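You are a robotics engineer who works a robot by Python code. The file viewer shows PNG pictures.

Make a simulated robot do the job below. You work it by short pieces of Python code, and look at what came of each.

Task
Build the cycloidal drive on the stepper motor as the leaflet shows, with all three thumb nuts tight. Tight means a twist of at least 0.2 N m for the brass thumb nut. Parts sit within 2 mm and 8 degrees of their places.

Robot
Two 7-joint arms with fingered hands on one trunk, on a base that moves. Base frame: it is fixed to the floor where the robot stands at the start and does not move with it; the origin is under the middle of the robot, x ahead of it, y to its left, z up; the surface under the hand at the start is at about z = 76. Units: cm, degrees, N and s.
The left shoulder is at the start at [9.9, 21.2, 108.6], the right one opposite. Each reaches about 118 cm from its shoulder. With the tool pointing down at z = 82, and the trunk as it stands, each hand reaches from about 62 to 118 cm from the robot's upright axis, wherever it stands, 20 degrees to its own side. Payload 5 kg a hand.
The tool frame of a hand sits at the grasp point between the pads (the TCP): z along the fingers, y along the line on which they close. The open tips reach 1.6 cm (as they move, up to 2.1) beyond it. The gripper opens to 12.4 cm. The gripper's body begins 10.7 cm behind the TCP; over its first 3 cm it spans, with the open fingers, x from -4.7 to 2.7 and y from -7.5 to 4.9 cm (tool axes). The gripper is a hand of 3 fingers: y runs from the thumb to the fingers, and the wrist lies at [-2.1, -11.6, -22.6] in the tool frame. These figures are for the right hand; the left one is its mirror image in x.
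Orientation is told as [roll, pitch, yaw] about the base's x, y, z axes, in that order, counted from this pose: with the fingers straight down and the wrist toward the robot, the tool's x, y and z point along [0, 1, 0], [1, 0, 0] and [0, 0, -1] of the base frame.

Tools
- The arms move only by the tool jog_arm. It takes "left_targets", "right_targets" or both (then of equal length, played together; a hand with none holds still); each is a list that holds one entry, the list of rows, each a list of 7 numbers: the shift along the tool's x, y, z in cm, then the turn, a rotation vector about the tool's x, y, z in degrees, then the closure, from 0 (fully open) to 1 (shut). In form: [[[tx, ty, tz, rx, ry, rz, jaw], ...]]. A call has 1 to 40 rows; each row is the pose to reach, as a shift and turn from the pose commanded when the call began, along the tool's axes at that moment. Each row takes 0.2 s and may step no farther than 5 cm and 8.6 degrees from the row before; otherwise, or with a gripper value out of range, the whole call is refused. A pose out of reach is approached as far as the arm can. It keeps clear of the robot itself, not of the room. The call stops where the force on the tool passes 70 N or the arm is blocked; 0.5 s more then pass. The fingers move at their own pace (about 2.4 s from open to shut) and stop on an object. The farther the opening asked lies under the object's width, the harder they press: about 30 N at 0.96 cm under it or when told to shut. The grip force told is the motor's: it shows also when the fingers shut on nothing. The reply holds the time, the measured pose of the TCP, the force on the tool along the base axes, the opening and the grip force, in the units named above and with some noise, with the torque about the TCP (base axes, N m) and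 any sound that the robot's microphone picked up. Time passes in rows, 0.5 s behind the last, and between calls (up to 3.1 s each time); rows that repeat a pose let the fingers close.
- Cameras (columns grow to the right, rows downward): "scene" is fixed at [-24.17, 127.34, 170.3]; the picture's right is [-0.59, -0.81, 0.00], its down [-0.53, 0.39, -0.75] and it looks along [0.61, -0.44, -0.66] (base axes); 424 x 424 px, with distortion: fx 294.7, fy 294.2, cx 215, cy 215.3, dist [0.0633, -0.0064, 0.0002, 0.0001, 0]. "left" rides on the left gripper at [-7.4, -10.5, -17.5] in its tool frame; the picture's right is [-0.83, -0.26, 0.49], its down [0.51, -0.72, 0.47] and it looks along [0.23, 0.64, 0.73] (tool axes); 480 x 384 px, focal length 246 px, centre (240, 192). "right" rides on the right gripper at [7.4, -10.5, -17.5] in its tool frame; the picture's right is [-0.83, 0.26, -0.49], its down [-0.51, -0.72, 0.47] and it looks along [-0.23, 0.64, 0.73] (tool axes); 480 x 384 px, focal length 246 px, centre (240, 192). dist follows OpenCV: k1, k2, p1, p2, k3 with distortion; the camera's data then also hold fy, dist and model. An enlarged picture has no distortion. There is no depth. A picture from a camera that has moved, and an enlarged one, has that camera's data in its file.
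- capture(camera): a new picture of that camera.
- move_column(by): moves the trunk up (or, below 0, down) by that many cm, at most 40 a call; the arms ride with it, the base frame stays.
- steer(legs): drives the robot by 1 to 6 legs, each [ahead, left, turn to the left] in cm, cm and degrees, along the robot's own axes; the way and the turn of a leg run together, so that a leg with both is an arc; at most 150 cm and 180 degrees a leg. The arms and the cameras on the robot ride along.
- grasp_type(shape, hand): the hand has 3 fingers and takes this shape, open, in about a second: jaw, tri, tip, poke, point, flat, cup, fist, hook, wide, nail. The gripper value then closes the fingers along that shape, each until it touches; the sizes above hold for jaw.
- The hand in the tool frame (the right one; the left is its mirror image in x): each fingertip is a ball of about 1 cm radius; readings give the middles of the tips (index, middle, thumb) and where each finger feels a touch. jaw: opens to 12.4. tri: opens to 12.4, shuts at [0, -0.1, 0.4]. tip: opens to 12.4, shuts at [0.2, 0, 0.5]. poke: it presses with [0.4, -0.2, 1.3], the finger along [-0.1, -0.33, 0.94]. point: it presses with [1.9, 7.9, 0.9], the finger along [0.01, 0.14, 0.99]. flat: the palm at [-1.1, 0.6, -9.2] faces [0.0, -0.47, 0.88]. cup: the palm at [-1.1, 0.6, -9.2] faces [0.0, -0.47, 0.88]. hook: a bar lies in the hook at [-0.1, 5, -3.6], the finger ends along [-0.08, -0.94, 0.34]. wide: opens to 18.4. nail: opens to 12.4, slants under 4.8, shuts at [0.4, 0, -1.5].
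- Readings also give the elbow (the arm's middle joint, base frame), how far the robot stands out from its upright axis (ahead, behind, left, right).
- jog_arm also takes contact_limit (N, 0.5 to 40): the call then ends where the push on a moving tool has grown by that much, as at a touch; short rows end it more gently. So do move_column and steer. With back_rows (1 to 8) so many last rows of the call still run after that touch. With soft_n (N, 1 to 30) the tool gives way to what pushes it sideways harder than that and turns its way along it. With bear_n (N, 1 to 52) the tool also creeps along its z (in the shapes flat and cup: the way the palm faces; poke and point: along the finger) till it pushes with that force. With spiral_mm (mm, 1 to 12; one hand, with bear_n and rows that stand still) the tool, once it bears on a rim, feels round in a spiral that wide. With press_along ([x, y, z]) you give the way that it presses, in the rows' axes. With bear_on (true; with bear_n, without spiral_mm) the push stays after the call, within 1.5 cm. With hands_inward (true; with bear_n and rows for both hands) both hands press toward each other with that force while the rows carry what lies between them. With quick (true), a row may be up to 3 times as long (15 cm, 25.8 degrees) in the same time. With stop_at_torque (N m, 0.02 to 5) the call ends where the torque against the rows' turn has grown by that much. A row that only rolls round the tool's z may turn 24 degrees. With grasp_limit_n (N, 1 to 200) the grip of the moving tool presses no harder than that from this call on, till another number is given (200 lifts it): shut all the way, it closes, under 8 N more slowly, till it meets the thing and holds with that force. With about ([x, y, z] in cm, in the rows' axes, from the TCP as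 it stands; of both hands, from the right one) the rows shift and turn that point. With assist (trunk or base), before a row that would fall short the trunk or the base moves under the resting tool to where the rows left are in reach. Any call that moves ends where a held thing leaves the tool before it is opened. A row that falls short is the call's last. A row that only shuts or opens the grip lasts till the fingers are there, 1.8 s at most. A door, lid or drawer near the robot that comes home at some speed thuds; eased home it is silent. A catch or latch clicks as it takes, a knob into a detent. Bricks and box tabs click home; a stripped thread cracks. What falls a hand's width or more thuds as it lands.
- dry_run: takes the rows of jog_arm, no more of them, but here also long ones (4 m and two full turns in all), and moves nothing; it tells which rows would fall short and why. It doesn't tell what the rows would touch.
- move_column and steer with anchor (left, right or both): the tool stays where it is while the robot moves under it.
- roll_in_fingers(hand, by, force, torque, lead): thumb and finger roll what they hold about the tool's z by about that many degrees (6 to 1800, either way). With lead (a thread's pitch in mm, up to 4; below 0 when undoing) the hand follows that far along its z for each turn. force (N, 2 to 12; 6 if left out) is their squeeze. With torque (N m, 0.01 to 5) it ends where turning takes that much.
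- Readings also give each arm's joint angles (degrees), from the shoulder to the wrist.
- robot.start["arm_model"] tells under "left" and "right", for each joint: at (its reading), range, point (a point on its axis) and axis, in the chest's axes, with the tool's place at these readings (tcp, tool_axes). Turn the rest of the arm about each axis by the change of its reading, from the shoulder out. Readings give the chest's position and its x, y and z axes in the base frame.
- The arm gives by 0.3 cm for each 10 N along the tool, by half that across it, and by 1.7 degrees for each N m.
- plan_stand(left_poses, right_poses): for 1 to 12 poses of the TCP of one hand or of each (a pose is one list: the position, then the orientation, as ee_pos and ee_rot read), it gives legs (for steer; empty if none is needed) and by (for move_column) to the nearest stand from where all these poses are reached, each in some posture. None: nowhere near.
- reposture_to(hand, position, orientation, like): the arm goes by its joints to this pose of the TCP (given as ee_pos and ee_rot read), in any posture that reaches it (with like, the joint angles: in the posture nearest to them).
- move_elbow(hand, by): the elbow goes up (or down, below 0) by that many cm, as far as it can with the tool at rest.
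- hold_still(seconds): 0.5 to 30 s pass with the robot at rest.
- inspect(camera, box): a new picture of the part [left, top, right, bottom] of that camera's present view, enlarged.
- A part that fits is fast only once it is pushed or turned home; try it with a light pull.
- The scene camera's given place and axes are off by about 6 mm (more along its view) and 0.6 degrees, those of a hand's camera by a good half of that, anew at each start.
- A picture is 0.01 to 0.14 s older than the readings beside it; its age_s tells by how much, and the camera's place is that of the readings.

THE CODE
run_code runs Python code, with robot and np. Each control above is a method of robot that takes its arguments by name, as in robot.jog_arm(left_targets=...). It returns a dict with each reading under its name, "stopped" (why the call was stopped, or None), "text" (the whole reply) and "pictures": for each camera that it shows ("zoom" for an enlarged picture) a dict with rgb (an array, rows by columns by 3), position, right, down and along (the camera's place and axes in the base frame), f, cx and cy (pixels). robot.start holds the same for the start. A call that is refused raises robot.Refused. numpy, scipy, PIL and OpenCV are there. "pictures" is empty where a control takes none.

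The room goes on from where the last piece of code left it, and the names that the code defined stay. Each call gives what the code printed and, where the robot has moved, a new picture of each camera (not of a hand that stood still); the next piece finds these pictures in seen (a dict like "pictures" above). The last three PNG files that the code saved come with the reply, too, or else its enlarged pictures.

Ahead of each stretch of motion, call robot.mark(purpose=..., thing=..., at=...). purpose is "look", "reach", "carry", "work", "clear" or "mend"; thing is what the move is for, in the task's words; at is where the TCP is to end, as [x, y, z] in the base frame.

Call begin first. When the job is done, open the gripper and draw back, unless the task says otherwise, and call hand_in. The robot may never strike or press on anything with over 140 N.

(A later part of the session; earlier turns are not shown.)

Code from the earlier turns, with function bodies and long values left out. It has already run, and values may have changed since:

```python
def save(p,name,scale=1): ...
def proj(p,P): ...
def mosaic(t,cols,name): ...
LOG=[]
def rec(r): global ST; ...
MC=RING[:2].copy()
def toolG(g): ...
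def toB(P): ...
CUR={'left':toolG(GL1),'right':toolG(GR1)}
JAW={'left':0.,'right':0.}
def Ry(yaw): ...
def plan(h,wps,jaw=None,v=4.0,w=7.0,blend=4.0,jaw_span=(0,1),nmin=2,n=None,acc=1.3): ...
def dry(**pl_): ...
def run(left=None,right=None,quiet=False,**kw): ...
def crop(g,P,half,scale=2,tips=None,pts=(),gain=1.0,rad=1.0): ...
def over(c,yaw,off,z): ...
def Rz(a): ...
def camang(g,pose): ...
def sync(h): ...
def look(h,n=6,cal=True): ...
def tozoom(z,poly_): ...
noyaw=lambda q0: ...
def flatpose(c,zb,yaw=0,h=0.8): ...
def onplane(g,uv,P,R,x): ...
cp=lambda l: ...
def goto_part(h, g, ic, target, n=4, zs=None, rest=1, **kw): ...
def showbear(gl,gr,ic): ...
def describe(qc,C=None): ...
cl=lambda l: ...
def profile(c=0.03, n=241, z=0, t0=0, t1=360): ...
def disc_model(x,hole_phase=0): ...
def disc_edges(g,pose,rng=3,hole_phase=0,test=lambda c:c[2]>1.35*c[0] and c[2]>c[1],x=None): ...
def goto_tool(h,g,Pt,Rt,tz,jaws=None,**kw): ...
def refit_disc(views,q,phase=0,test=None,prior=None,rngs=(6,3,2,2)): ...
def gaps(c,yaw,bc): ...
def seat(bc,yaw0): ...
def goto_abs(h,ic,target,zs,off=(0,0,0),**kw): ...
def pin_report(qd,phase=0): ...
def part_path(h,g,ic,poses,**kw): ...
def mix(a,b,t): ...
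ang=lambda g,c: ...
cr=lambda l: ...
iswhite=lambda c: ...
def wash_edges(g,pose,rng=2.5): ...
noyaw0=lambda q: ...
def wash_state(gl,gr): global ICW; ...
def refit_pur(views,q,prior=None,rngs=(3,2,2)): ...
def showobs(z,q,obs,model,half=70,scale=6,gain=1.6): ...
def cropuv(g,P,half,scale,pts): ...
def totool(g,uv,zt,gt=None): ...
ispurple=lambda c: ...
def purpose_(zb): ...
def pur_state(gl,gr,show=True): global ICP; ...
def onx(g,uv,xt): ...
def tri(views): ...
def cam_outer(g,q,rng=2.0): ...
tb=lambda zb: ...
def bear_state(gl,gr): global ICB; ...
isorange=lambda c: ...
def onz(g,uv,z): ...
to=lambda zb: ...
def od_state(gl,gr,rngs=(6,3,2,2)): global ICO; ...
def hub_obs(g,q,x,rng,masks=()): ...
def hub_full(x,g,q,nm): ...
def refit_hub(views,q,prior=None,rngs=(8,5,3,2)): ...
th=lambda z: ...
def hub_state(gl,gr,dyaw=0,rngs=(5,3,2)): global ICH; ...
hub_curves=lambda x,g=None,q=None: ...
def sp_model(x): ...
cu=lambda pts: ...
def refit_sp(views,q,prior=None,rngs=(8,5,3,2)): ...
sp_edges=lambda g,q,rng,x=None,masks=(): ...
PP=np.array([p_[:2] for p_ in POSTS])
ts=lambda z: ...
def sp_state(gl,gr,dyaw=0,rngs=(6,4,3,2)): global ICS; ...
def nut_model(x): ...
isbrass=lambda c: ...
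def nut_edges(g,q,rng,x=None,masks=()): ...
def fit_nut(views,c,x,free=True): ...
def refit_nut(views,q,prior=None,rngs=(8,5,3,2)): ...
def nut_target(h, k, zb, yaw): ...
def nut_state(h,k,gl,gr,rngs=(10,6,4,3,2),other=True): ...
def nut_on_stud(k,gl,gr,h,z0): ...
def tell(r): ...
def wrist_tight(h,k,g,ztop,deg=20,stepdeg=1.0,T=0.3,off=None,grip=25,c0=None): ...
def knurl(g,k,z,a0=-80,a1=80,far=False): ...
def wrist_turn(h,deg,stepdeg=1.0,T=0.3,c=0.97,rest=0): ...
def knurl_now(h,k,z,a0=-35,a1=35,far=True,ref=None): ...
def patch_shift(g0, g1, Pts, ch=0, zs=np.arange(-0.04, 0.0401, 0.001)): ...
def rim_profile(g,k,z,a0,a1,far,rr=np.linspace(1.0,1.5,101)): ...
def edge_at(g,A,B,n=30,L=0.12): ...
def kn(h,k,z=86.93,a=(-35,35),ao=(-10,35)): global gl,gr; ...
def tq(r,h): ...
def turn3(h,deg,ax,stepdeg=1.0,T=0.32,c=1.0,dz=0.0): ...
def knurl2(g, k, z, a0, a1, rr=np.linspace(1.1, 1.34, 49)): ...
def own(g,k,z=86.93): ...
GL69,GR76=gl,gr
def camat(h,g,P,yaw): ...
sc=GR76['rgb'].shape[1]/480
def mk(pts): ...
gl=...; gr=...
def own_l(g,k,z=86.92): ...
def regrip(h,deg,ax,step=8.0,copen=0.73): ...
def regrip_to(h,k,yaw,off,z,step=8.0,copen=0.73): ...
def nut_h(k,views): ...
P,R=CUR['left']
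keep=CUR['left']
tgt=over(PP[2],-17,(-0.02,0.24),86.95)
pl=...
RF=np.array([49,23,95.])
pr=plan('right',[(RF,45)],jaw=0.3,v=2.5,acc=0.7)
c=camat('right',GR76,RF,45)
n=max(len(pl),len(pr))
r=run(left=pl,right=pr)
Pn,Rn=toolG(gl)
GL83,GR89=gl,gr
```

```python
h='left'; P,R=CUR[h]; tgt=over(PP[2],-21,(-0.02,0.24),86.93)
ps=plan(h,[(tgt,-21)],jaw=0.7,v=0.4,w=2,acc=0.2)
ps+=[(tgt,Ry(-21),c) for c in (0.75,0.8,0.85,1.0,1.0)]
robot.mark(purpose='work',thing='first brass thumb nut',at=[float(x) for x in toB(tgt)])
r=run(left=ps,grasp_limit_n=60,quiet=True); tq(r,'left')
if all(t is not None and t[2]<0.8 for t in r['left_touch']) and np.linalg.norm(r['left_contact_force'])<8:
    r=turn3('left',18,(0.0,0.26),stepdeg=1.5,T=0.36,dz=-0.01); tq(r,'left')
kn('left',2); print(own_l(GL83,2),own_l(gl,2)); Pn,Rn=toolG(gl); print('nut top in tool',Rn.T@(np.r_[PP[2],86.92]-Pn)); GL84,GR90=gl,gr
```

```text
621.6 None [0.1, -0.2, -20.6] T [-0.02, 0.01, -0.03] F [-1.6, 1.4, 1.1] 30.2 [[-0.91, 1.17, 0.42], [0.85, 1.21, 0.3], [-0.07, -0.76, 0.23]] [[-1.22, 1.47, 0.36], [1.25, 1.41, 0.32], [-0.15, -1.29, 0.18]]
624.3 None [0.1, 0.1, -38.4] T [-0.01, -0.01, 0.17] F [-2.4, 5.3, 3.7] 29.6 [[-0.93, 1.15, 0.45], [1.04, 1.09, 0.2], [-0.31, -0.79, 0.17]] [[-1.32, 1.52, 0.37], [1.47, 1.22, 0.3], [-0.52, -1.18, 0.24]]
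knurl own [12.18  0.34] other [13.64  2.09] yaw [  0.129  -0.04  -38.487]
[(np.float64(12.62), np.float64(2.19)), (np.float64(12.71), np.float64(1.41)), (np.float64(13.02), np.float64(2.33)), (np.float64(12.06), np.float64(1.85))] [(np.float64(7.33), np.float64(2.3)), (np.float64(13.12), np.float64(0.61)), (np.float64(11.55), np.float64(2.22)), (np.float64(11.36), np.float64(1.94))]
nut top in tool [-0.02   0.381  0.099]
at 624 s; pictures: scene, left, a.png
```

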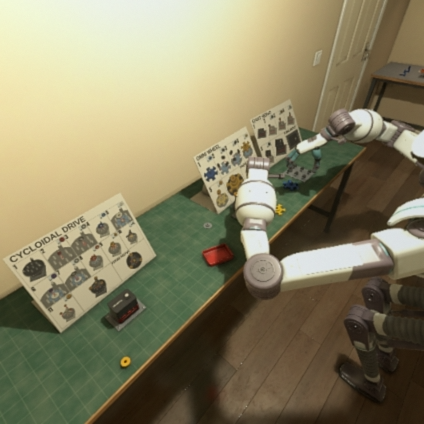

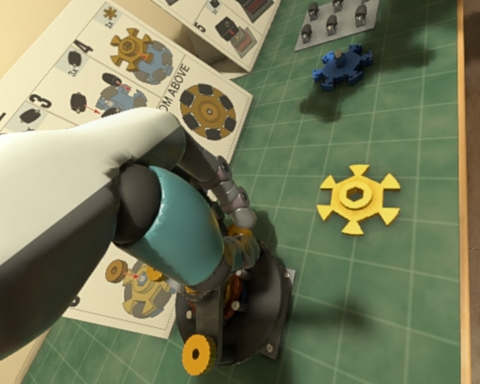

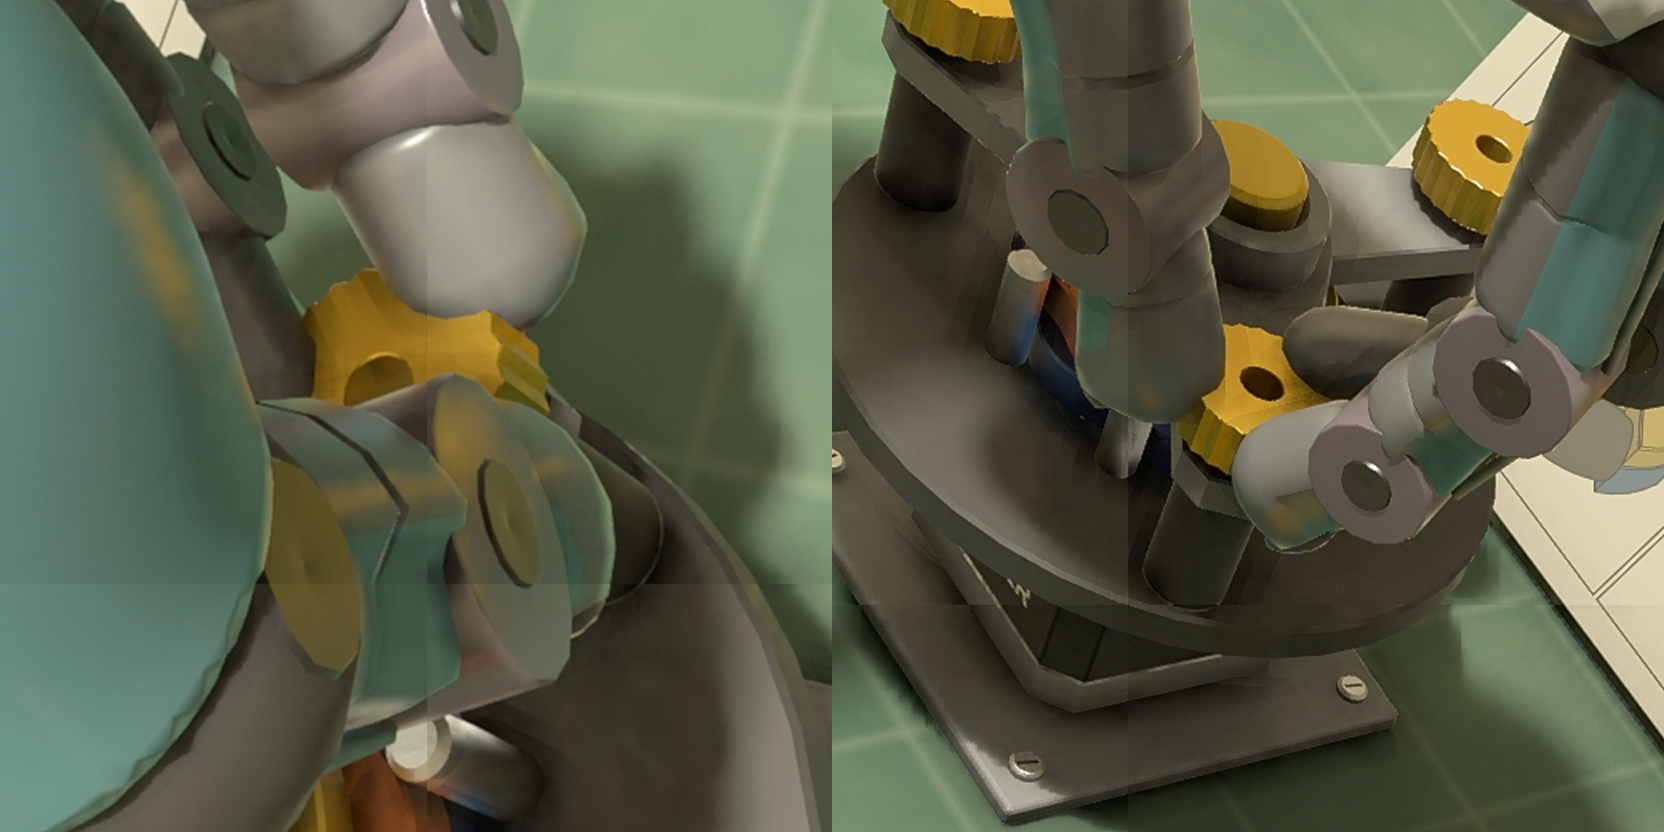

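```python
r=turn3('left',7.5,(0.0,0.3),stepdeg=1.5,T=0.16,dz=-0.01); tq(r,'left')
kn('left',2); print(own_l(gl,2)); Pn,Rn=toolG(gl); print('nut top in tool',Rn.T@(np.r_[PP[2],86.92]-Pn)); GL85,GR91=gl,gr
def oth(g,k,z=86.92):
    a=camang(g,(np.r_[PP[k],z],np.eye(3))); return [knurl2(g,k,z,a+a0,a+a0+30) for a0 in (-40,-25,165)]
for g in (GR89,GR90,GR91): print(oth(g,2))
```

```text
625.7 None [0.2, 0.2, -45.7] T [0.03, -0.02, 0.29] F [-1.4, 5.1, 3.5] 30.2 [[-0.98, 1.21, 0.45], [0.98, 1.08, 0.31], [-0.26, -0.79, 0.23]] [[-1.32, 1.52, 0.37], [1.47, 1.22, 0.3], [-0.52, -1.18, 0.24]]
knurl own [nan nan] other [6.54 2.24] yaw [  0.187   0.227 -45.781]
[(np.float64(14.19), np.float64(3.84)), (np.float64(3.99), np.float64(0.16)), (np.float64(5.27), np.float64(2.03)), (np.float64(4.82), np.float64(1.8))]
nut top in tool [-0.047  0.36   0.119]
[(np.float64(12.91), np.float64(1.91)), (np.float64(12.71), np.float64(2.22)), (np.float64(12.96), np.float64(2.29))]
[(np.float64(11.41), np.float64(1.65)), (np.float64(10.26), np.float64(1.7)), (np.float64(13.42), np.float64(1.74))]
[(np.float64(7.69), np.float64(2.02)), (np.float64(4.18), np.float64(1.73)), (np.float64(6.86), np.float64(2.63))]
at 626 s; pictures: scene, left, a.png
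```

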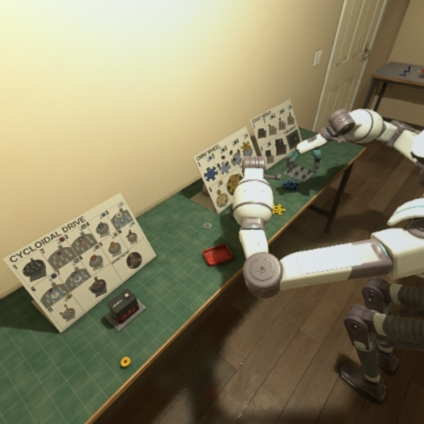

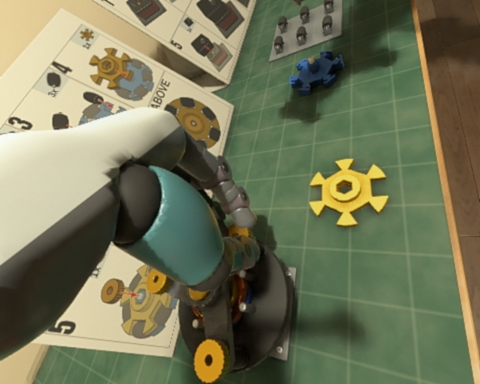

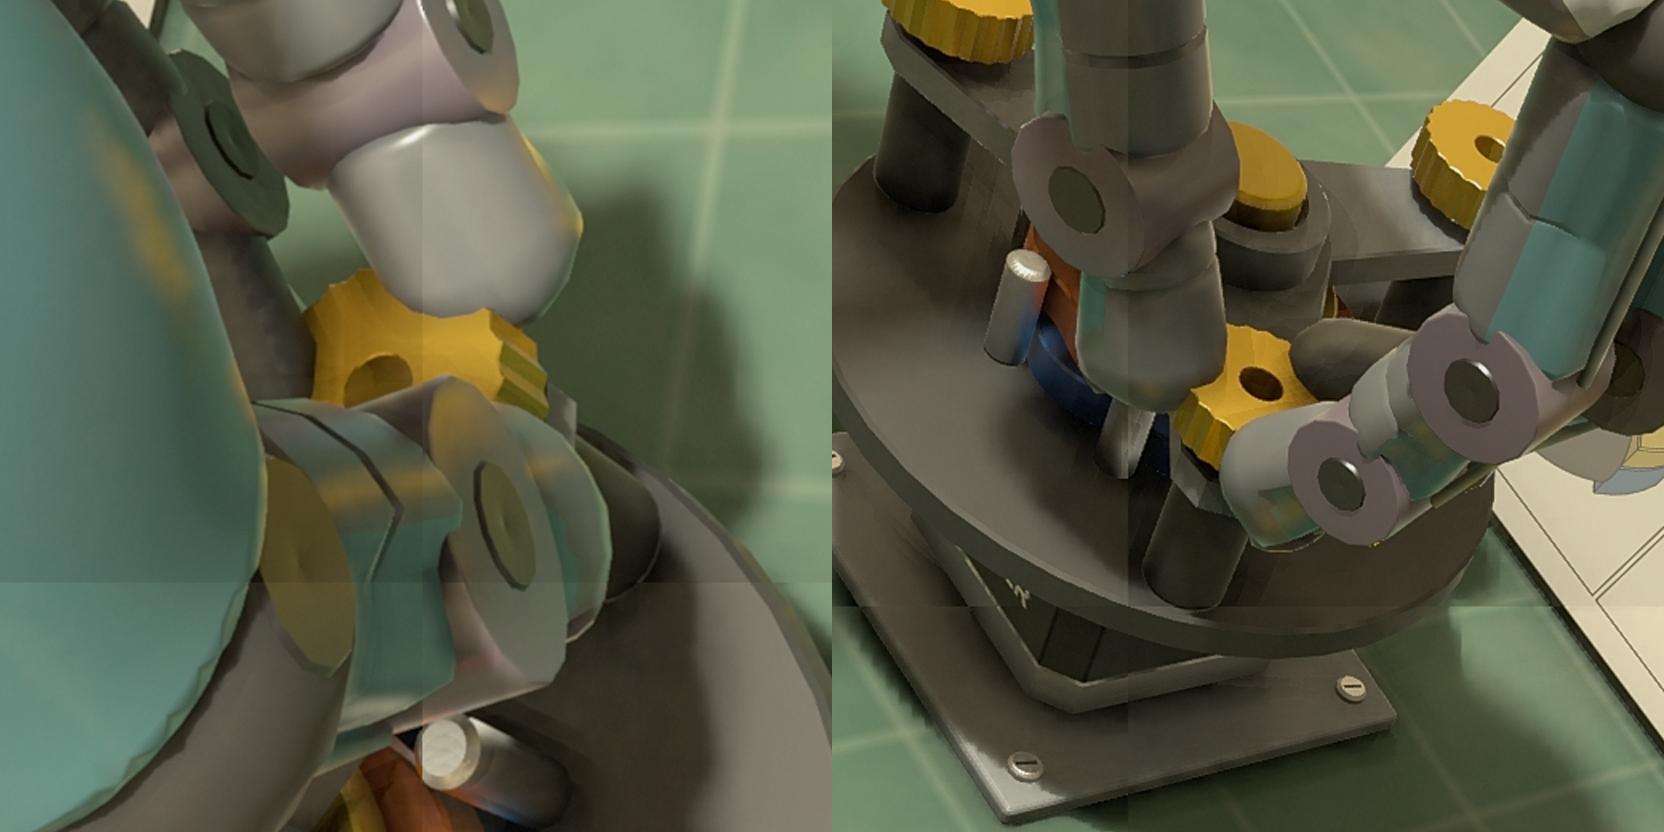

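```python
r=rec(robot.hold_still(seconds=0.5)); tq(r,'left')
save(robot.capture(camera='right')['pictures']['right'],'a.png',2)
```

```text
626.2 None [0.2, 0.3, -45.5] T [0.03, -0.04, 0.26] F [-2.2, 6.2, 3.4] 29.8 [[-0.94, 1.15, 0.46], [1.04, 1.1, 0.25], [-0.35, -0.82, 0.23]] [[-1.32, 1.52, 0.37], [1.47, 1.22, 0.3], [-0.41, -1.19, 0.23]]
at 626 s; pictures: scene, a.png
```

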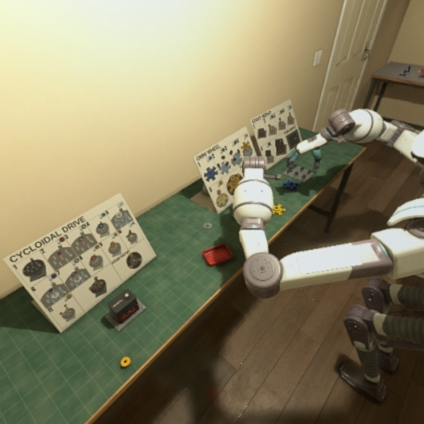

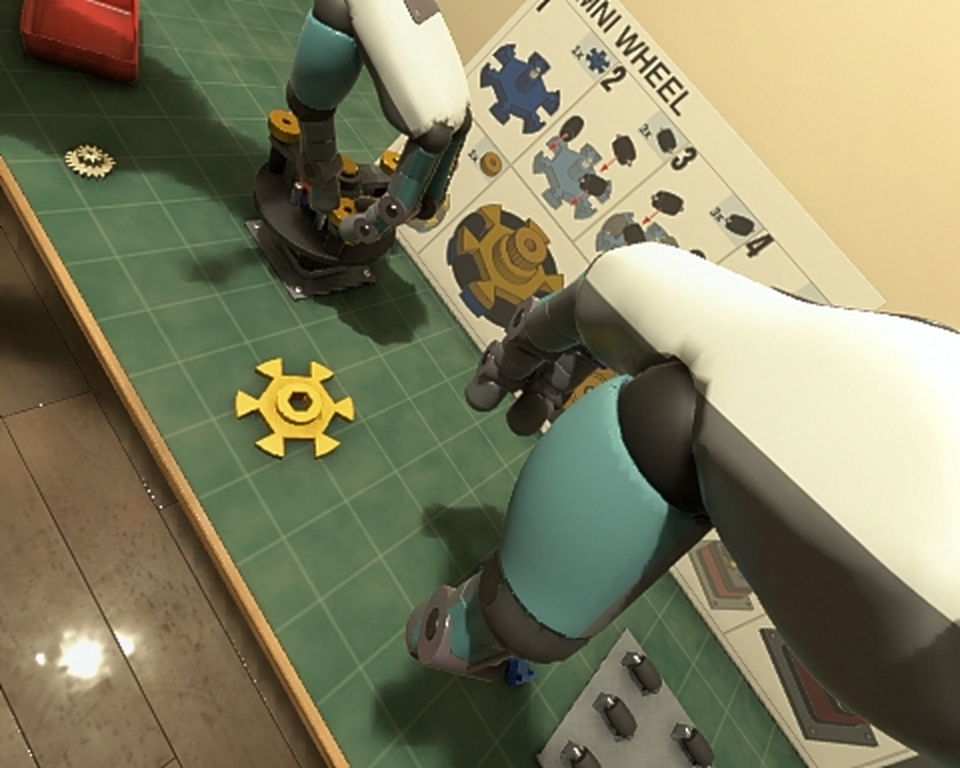

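```python
sync('left'); P,R=CUR['left']
pl=[(P,R,0.8),(P,R,0.73),(P,R,0.69),(P+[0,0,0.5],R,0.68),(P+[0,0,1.6],R,0.66),(P+[0,0,3.3],R,0.63)]
keep=CUR['left']; CUR['left']=(pl[-1][0],R); JAW['left']=0.63
LF=np.array([48,70,97.])
pl+=plan('left',[(np.r_[P[:2],94],None),(LF,-47)],jaw=0.0,v=3.5,blend=2.5,acc=1.7)
CUR['left']=keep; JAW['left']=1.0
Pr,Rr=CUR['right']; pr=[(Pr,Rr,max(0.0,0.3-0.075*(i+1))) for i in range(len(pl))]
c=camat('left',GL85,LF,-47); print('drive in left view',(proj(c,np.r_[MC,85])[0]/sc).round(0))
dry(left=pl,right=pr)
robot.mark(purpose='clear',thing='cycloidal drive',at=[float(x) for x in toB(LF)])
r=run(left=pl,right=pr)
gl=look('left',cal=False); gr=look('right',cal=False); GL86,GR92=gl,gr
for k in (0,1,2): print('nut',k,PP[k]); nut_h(k,(gl,gr))
mosaic([crop(g_,np.r_[MC,83],330,1.25,gain=1.3) for g_ in (gl,gr)],2,'a.png')
```

```text
drive in left view [279. 148.]
dry {'left': 16, 'right': 16} ['every row is in reach', 'left fingertips at the last pose, as now bent (base frame): [[48.0, 68.3, 96.6], [49.8, 70.3, 96.7], [46.8, 70.9, 96.8]]', 'right fingertips at the last pose, as now bent (base frame): [[51.9, 28.0, 94.5], [53.6, 26.2, 94.5], [45.2, 19.4, 94.6]]']
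t 631.7 stopped: None
left [47.88, 70.14, 97.18] [-0.1, 0.1, -46.6] F [-0.4, 0.7, -0.2] T [-0.03, -0.01, 0.0] w 10.15 g 0.1 [[-1.22, 5.92, 0.62], [1.18, 5.89, 0.42], [-0.02, -6.03, 0.41]]
right [49.0, 23.2, 94.96] [0.0, -0.1, 44.9] F [-0.9, -0.6, -0.1] T [-0.01, -0.03, 0.02] w 11.93 g 0.1 [[1.13, 7.09, 0.35], [-1.17, 7.2, 0.53], [-0.02, -7.17, 0.18]]
{"left joints allow a turn about the tool's z of": [140.0, -200.0], "right joints allow a turn about the tool's z of": [130.0, -210.0]}
grid n 870 sd [0.001 0.001 0.001]
left tool in G [48.084 69.868 97.023] [ -0.091   0.045 -46.851] | real-commanded [-0.204  0.179 -0.105] [-0.06   0.042  0.196]
grid n 855 sd [0. 0. 0.]
right tool in G [49.073 22.93  95.011] [-0.034 -0.15  44.864] | real-commanded [ 0.062 -0.101  0.033] [ 0.094 -0.11  -0.128]
nut 0 [60.409 53.172]
512 pose [60.408 53.168 86.921] rpy [-0.  -0.2  0. ] axis [-0.003  0.001  1.   ] sd px 0.69 +- [0.002 0.002 0.002] [0.1 0.1 0.2]
nut 1 [51.8  55.82]
503 pose [51.801 55.824 86.919] rpy [ 0.1 -0.   0. ] axis [-0.001 -0.001  1.   ] sd px 0.71 +- [0.002 0.002 0.002] [0.1 0.1 0.2]
nut 2 [53.811 47.041]
512 pose [53.806 47.038 86.923] rpy [-0.1 -0.1 -0. ] axis [-0.001  0.001  1.   ] sd px 0.81 +- [0.002 0.002 0.002] [0.1 0.1 0.2]
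at 636 s; pictures: scene, right, left, a.png
```

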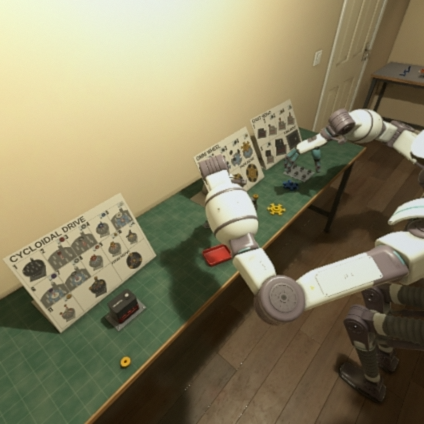

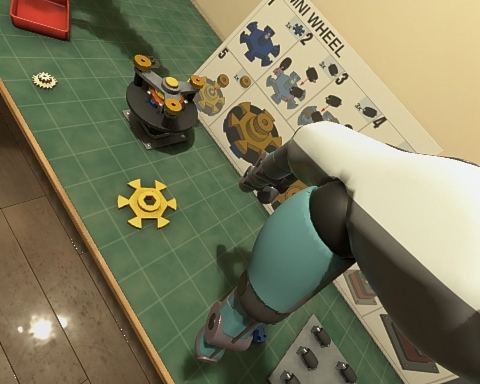

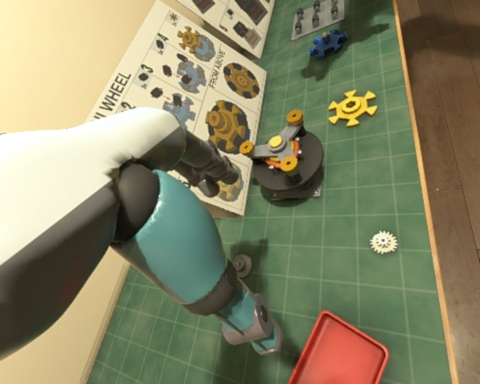

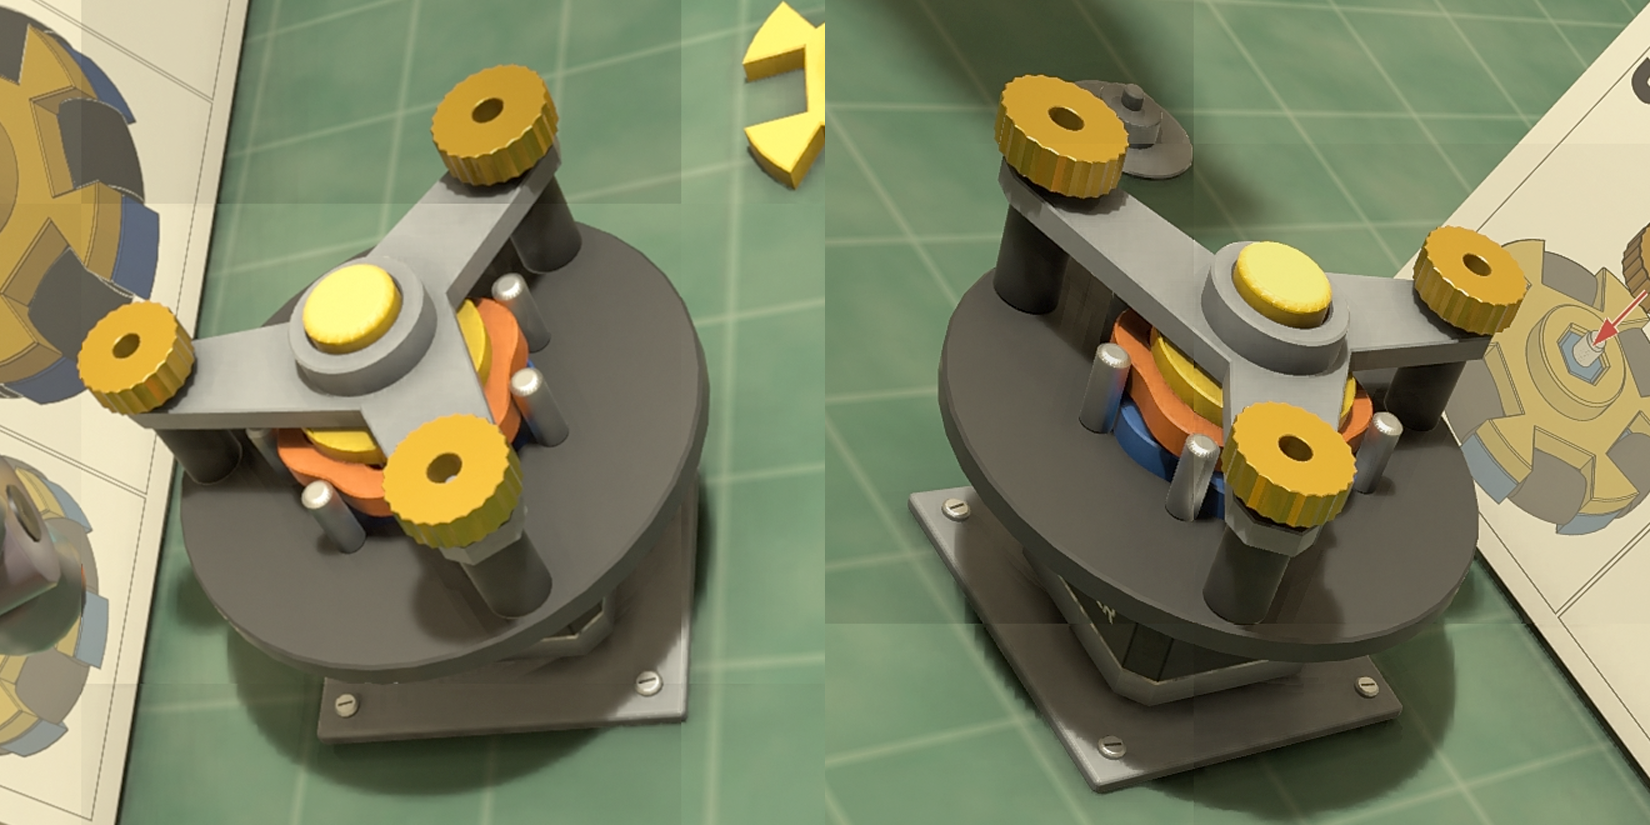

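```python
snd=[(r['time'],l) for r in LOG for l in r['text'].split('\n') if any(w in l.lower() for w in ('sound','heard','crack','thud','click'))]
print(snd)
print('max force',max(np.linalg.norm(r[h+'_contact_force']) for r in LOG for h in ('left','right')))
now=robot.capture(camera='scene')['pictures']['scene']
a=robot.start['pictures']['scene']['rgb'][100:400,0:360]; b=now['rgb'][100:400,0:360]
save(np.hstack([a,b]),'a.png',2.3)
save(robot.inspect(camera='scene',box=[0,185,165,350])['pictures']['zoom'],'b.png',2)
save(robot.inspect(camera='scene',box=[20,200,100,280])['pictures']['zoom'],'c.png',2)
```

```text
[]
max force 30.572373149626443
at 640 s; pictures: a.png, b.png, c.png
```

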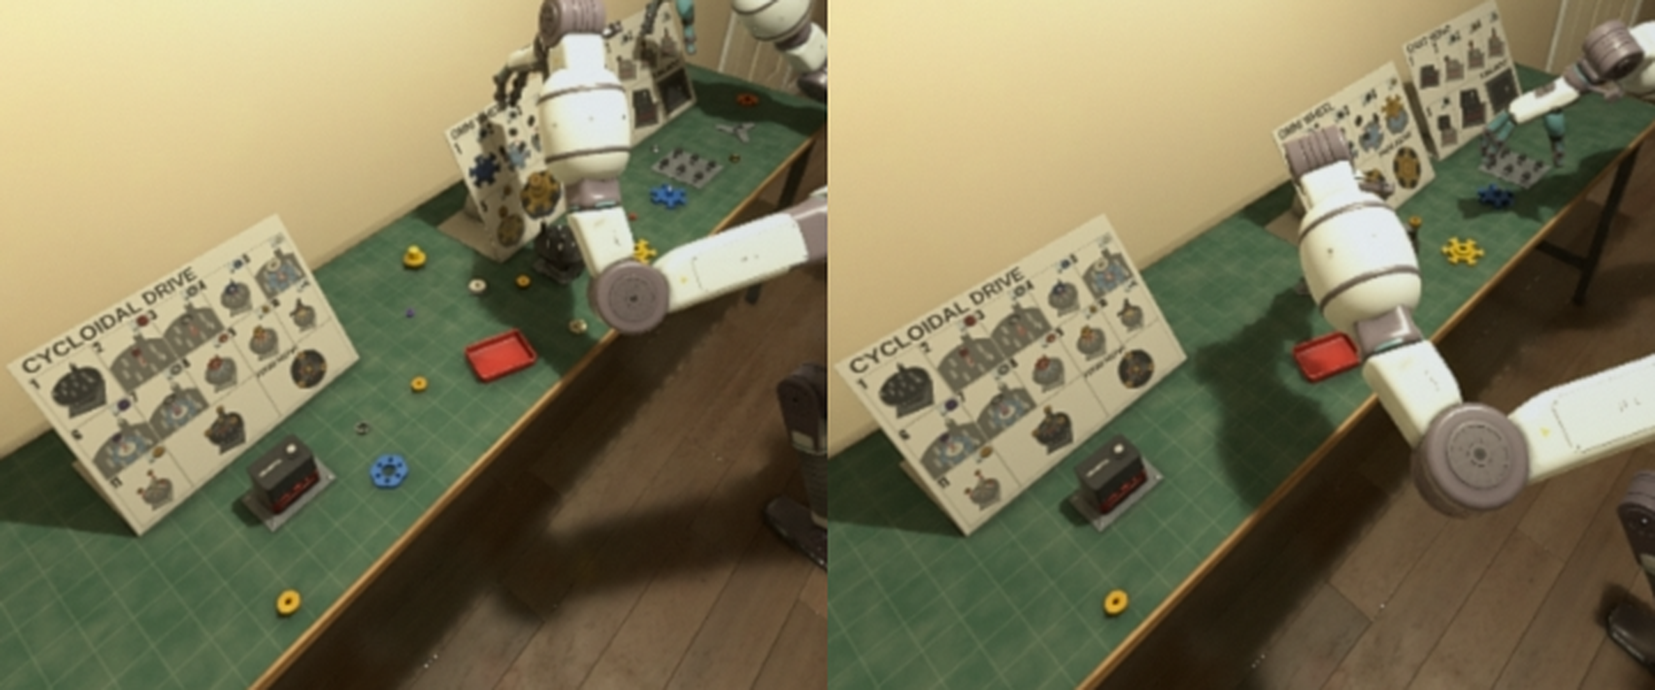

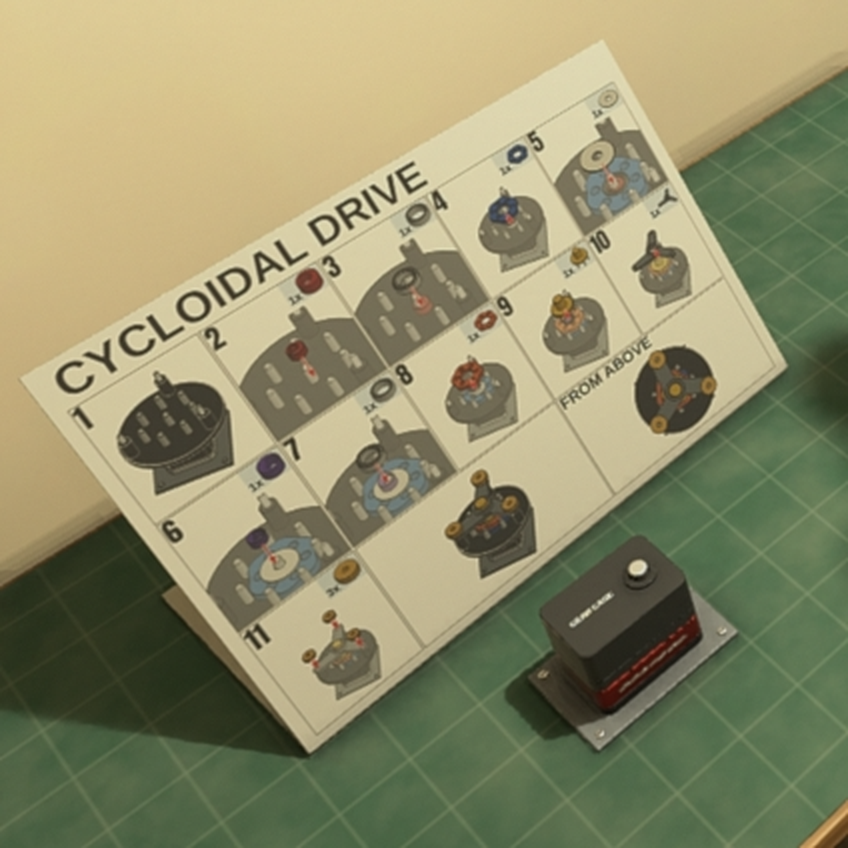

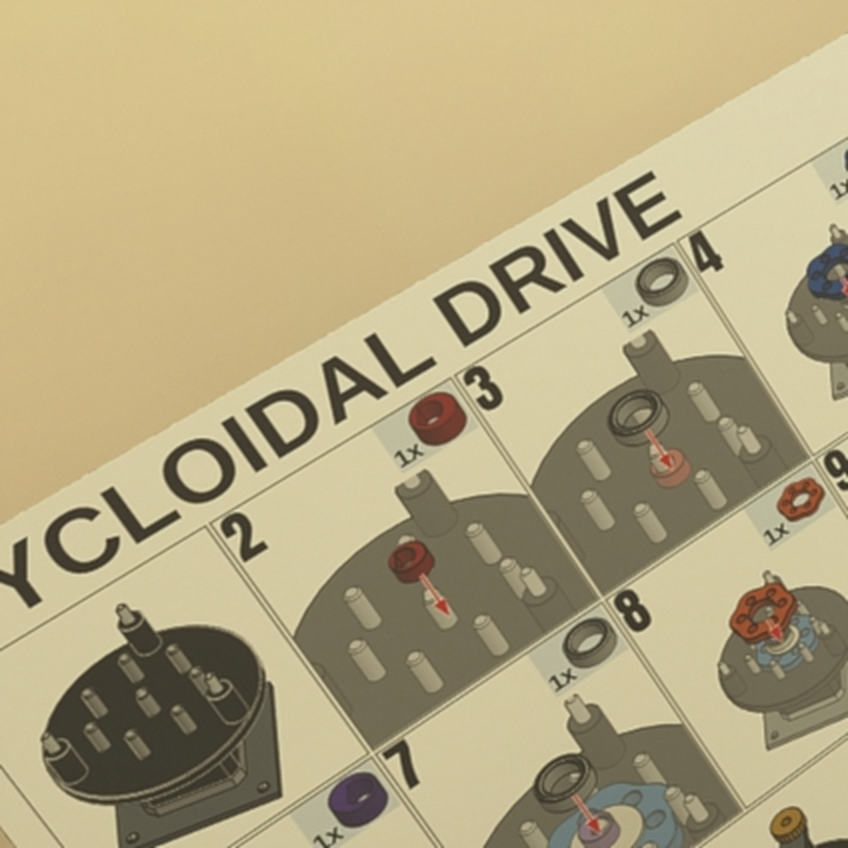

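```python
import io,contextlib
with contextlib.redirect_stdout(io.StringIO()):
    gl=look('left',cal=False); gr=look('right',cal=False)
for k in (0,1,2):
    print(k,'before',np.round(knurl(GL86,k,86.92,-35,35,True)[0],1),np.round(knurl(GR92,k,86.92,-35,35,True)[0],1),'now',np.round(knurl(gl,k,86.92,-35,35,True)[0],1),np.round(knurl(gr,k,86.92,-35,35,True)[0],1)); nut_h(k,(gl,gr))
mosaic([crop(g_,np.r_[MC,83],330,1.25,gain=1.3) for g_ in (gl,gr)],2,'a.png')
```

```text
0 before 13.3 11.7 now 13.4 11.5
511 pose [60.406 53.17  86.921] rpy [-0.  -0.2  0. ] axis [-0.003  0.001  1.   ] sd px 0.72 +- [0.003 0.002 0.002] [0.1 0.1 0.2]
1 before 7.7 7.8 now 7.7 7.9
506 pose [51.801 55.821 86.921] rpy [ 0.1 -0.   0. ] axis [-0.001 -0.001  1.   ] sd px 0.71 +- [0.002 0.002 0.002] [0.1 0.1 0.2]
2 before 5.8 6.0 now 6.2 6.1
512 pose [53.809 47.04  86.922] rpy [-0.1 -0.1  0. ] axis [-0.001  0.001  1.   ] sd px 0.80 +- [0.002 0.002 0.002] [0.1 0.1 0.2]
at 647 s; pictures: scene, a.png
```

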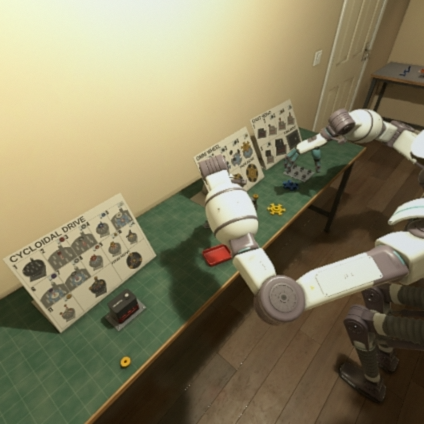

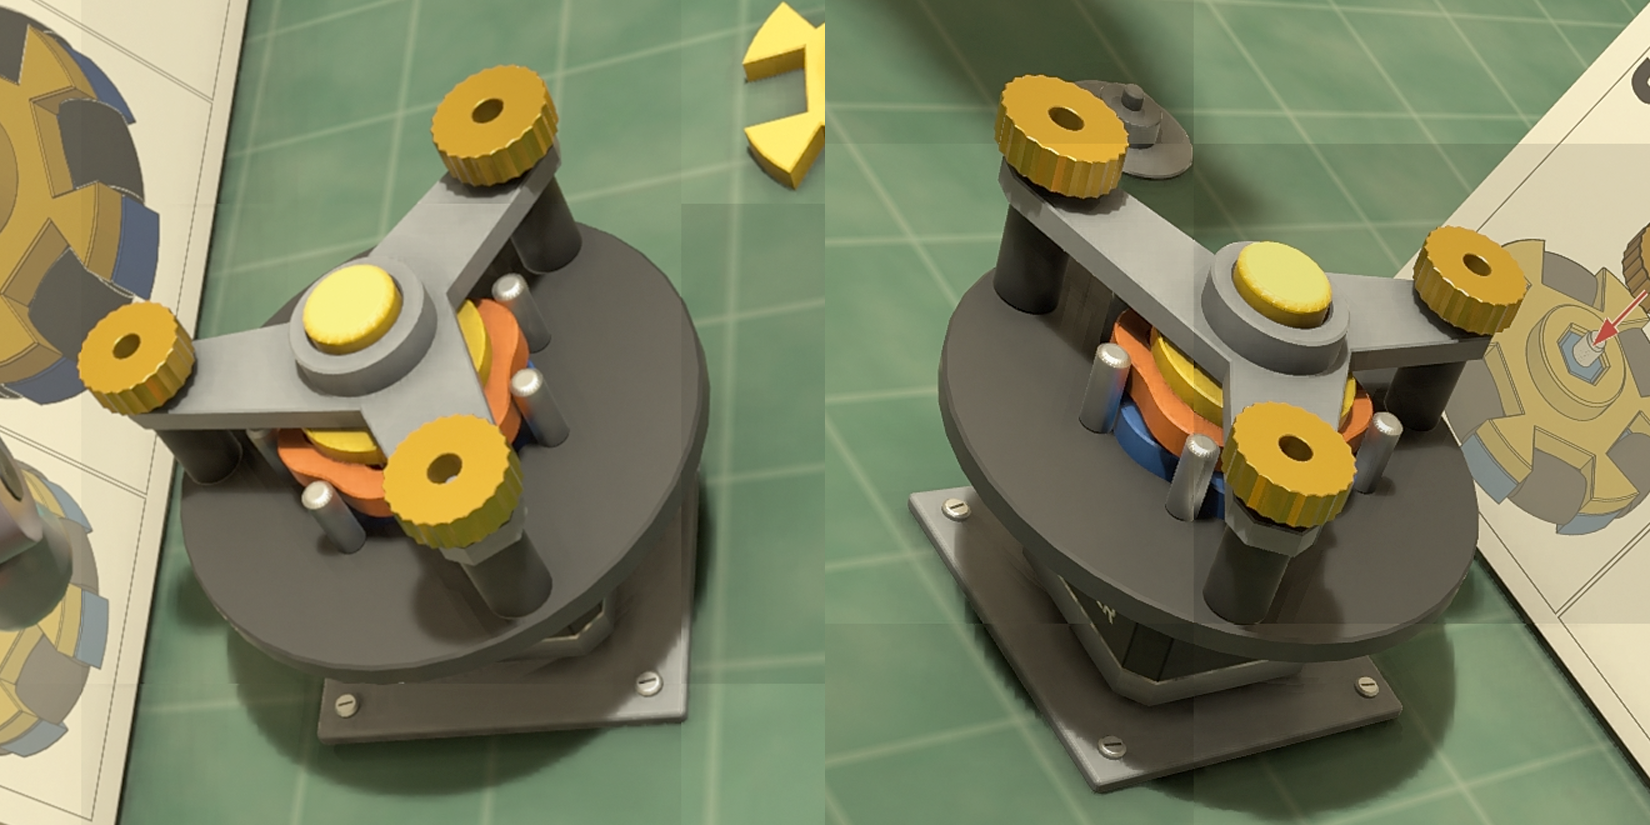

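Request:
hand_in()

```text
Handed in.
```

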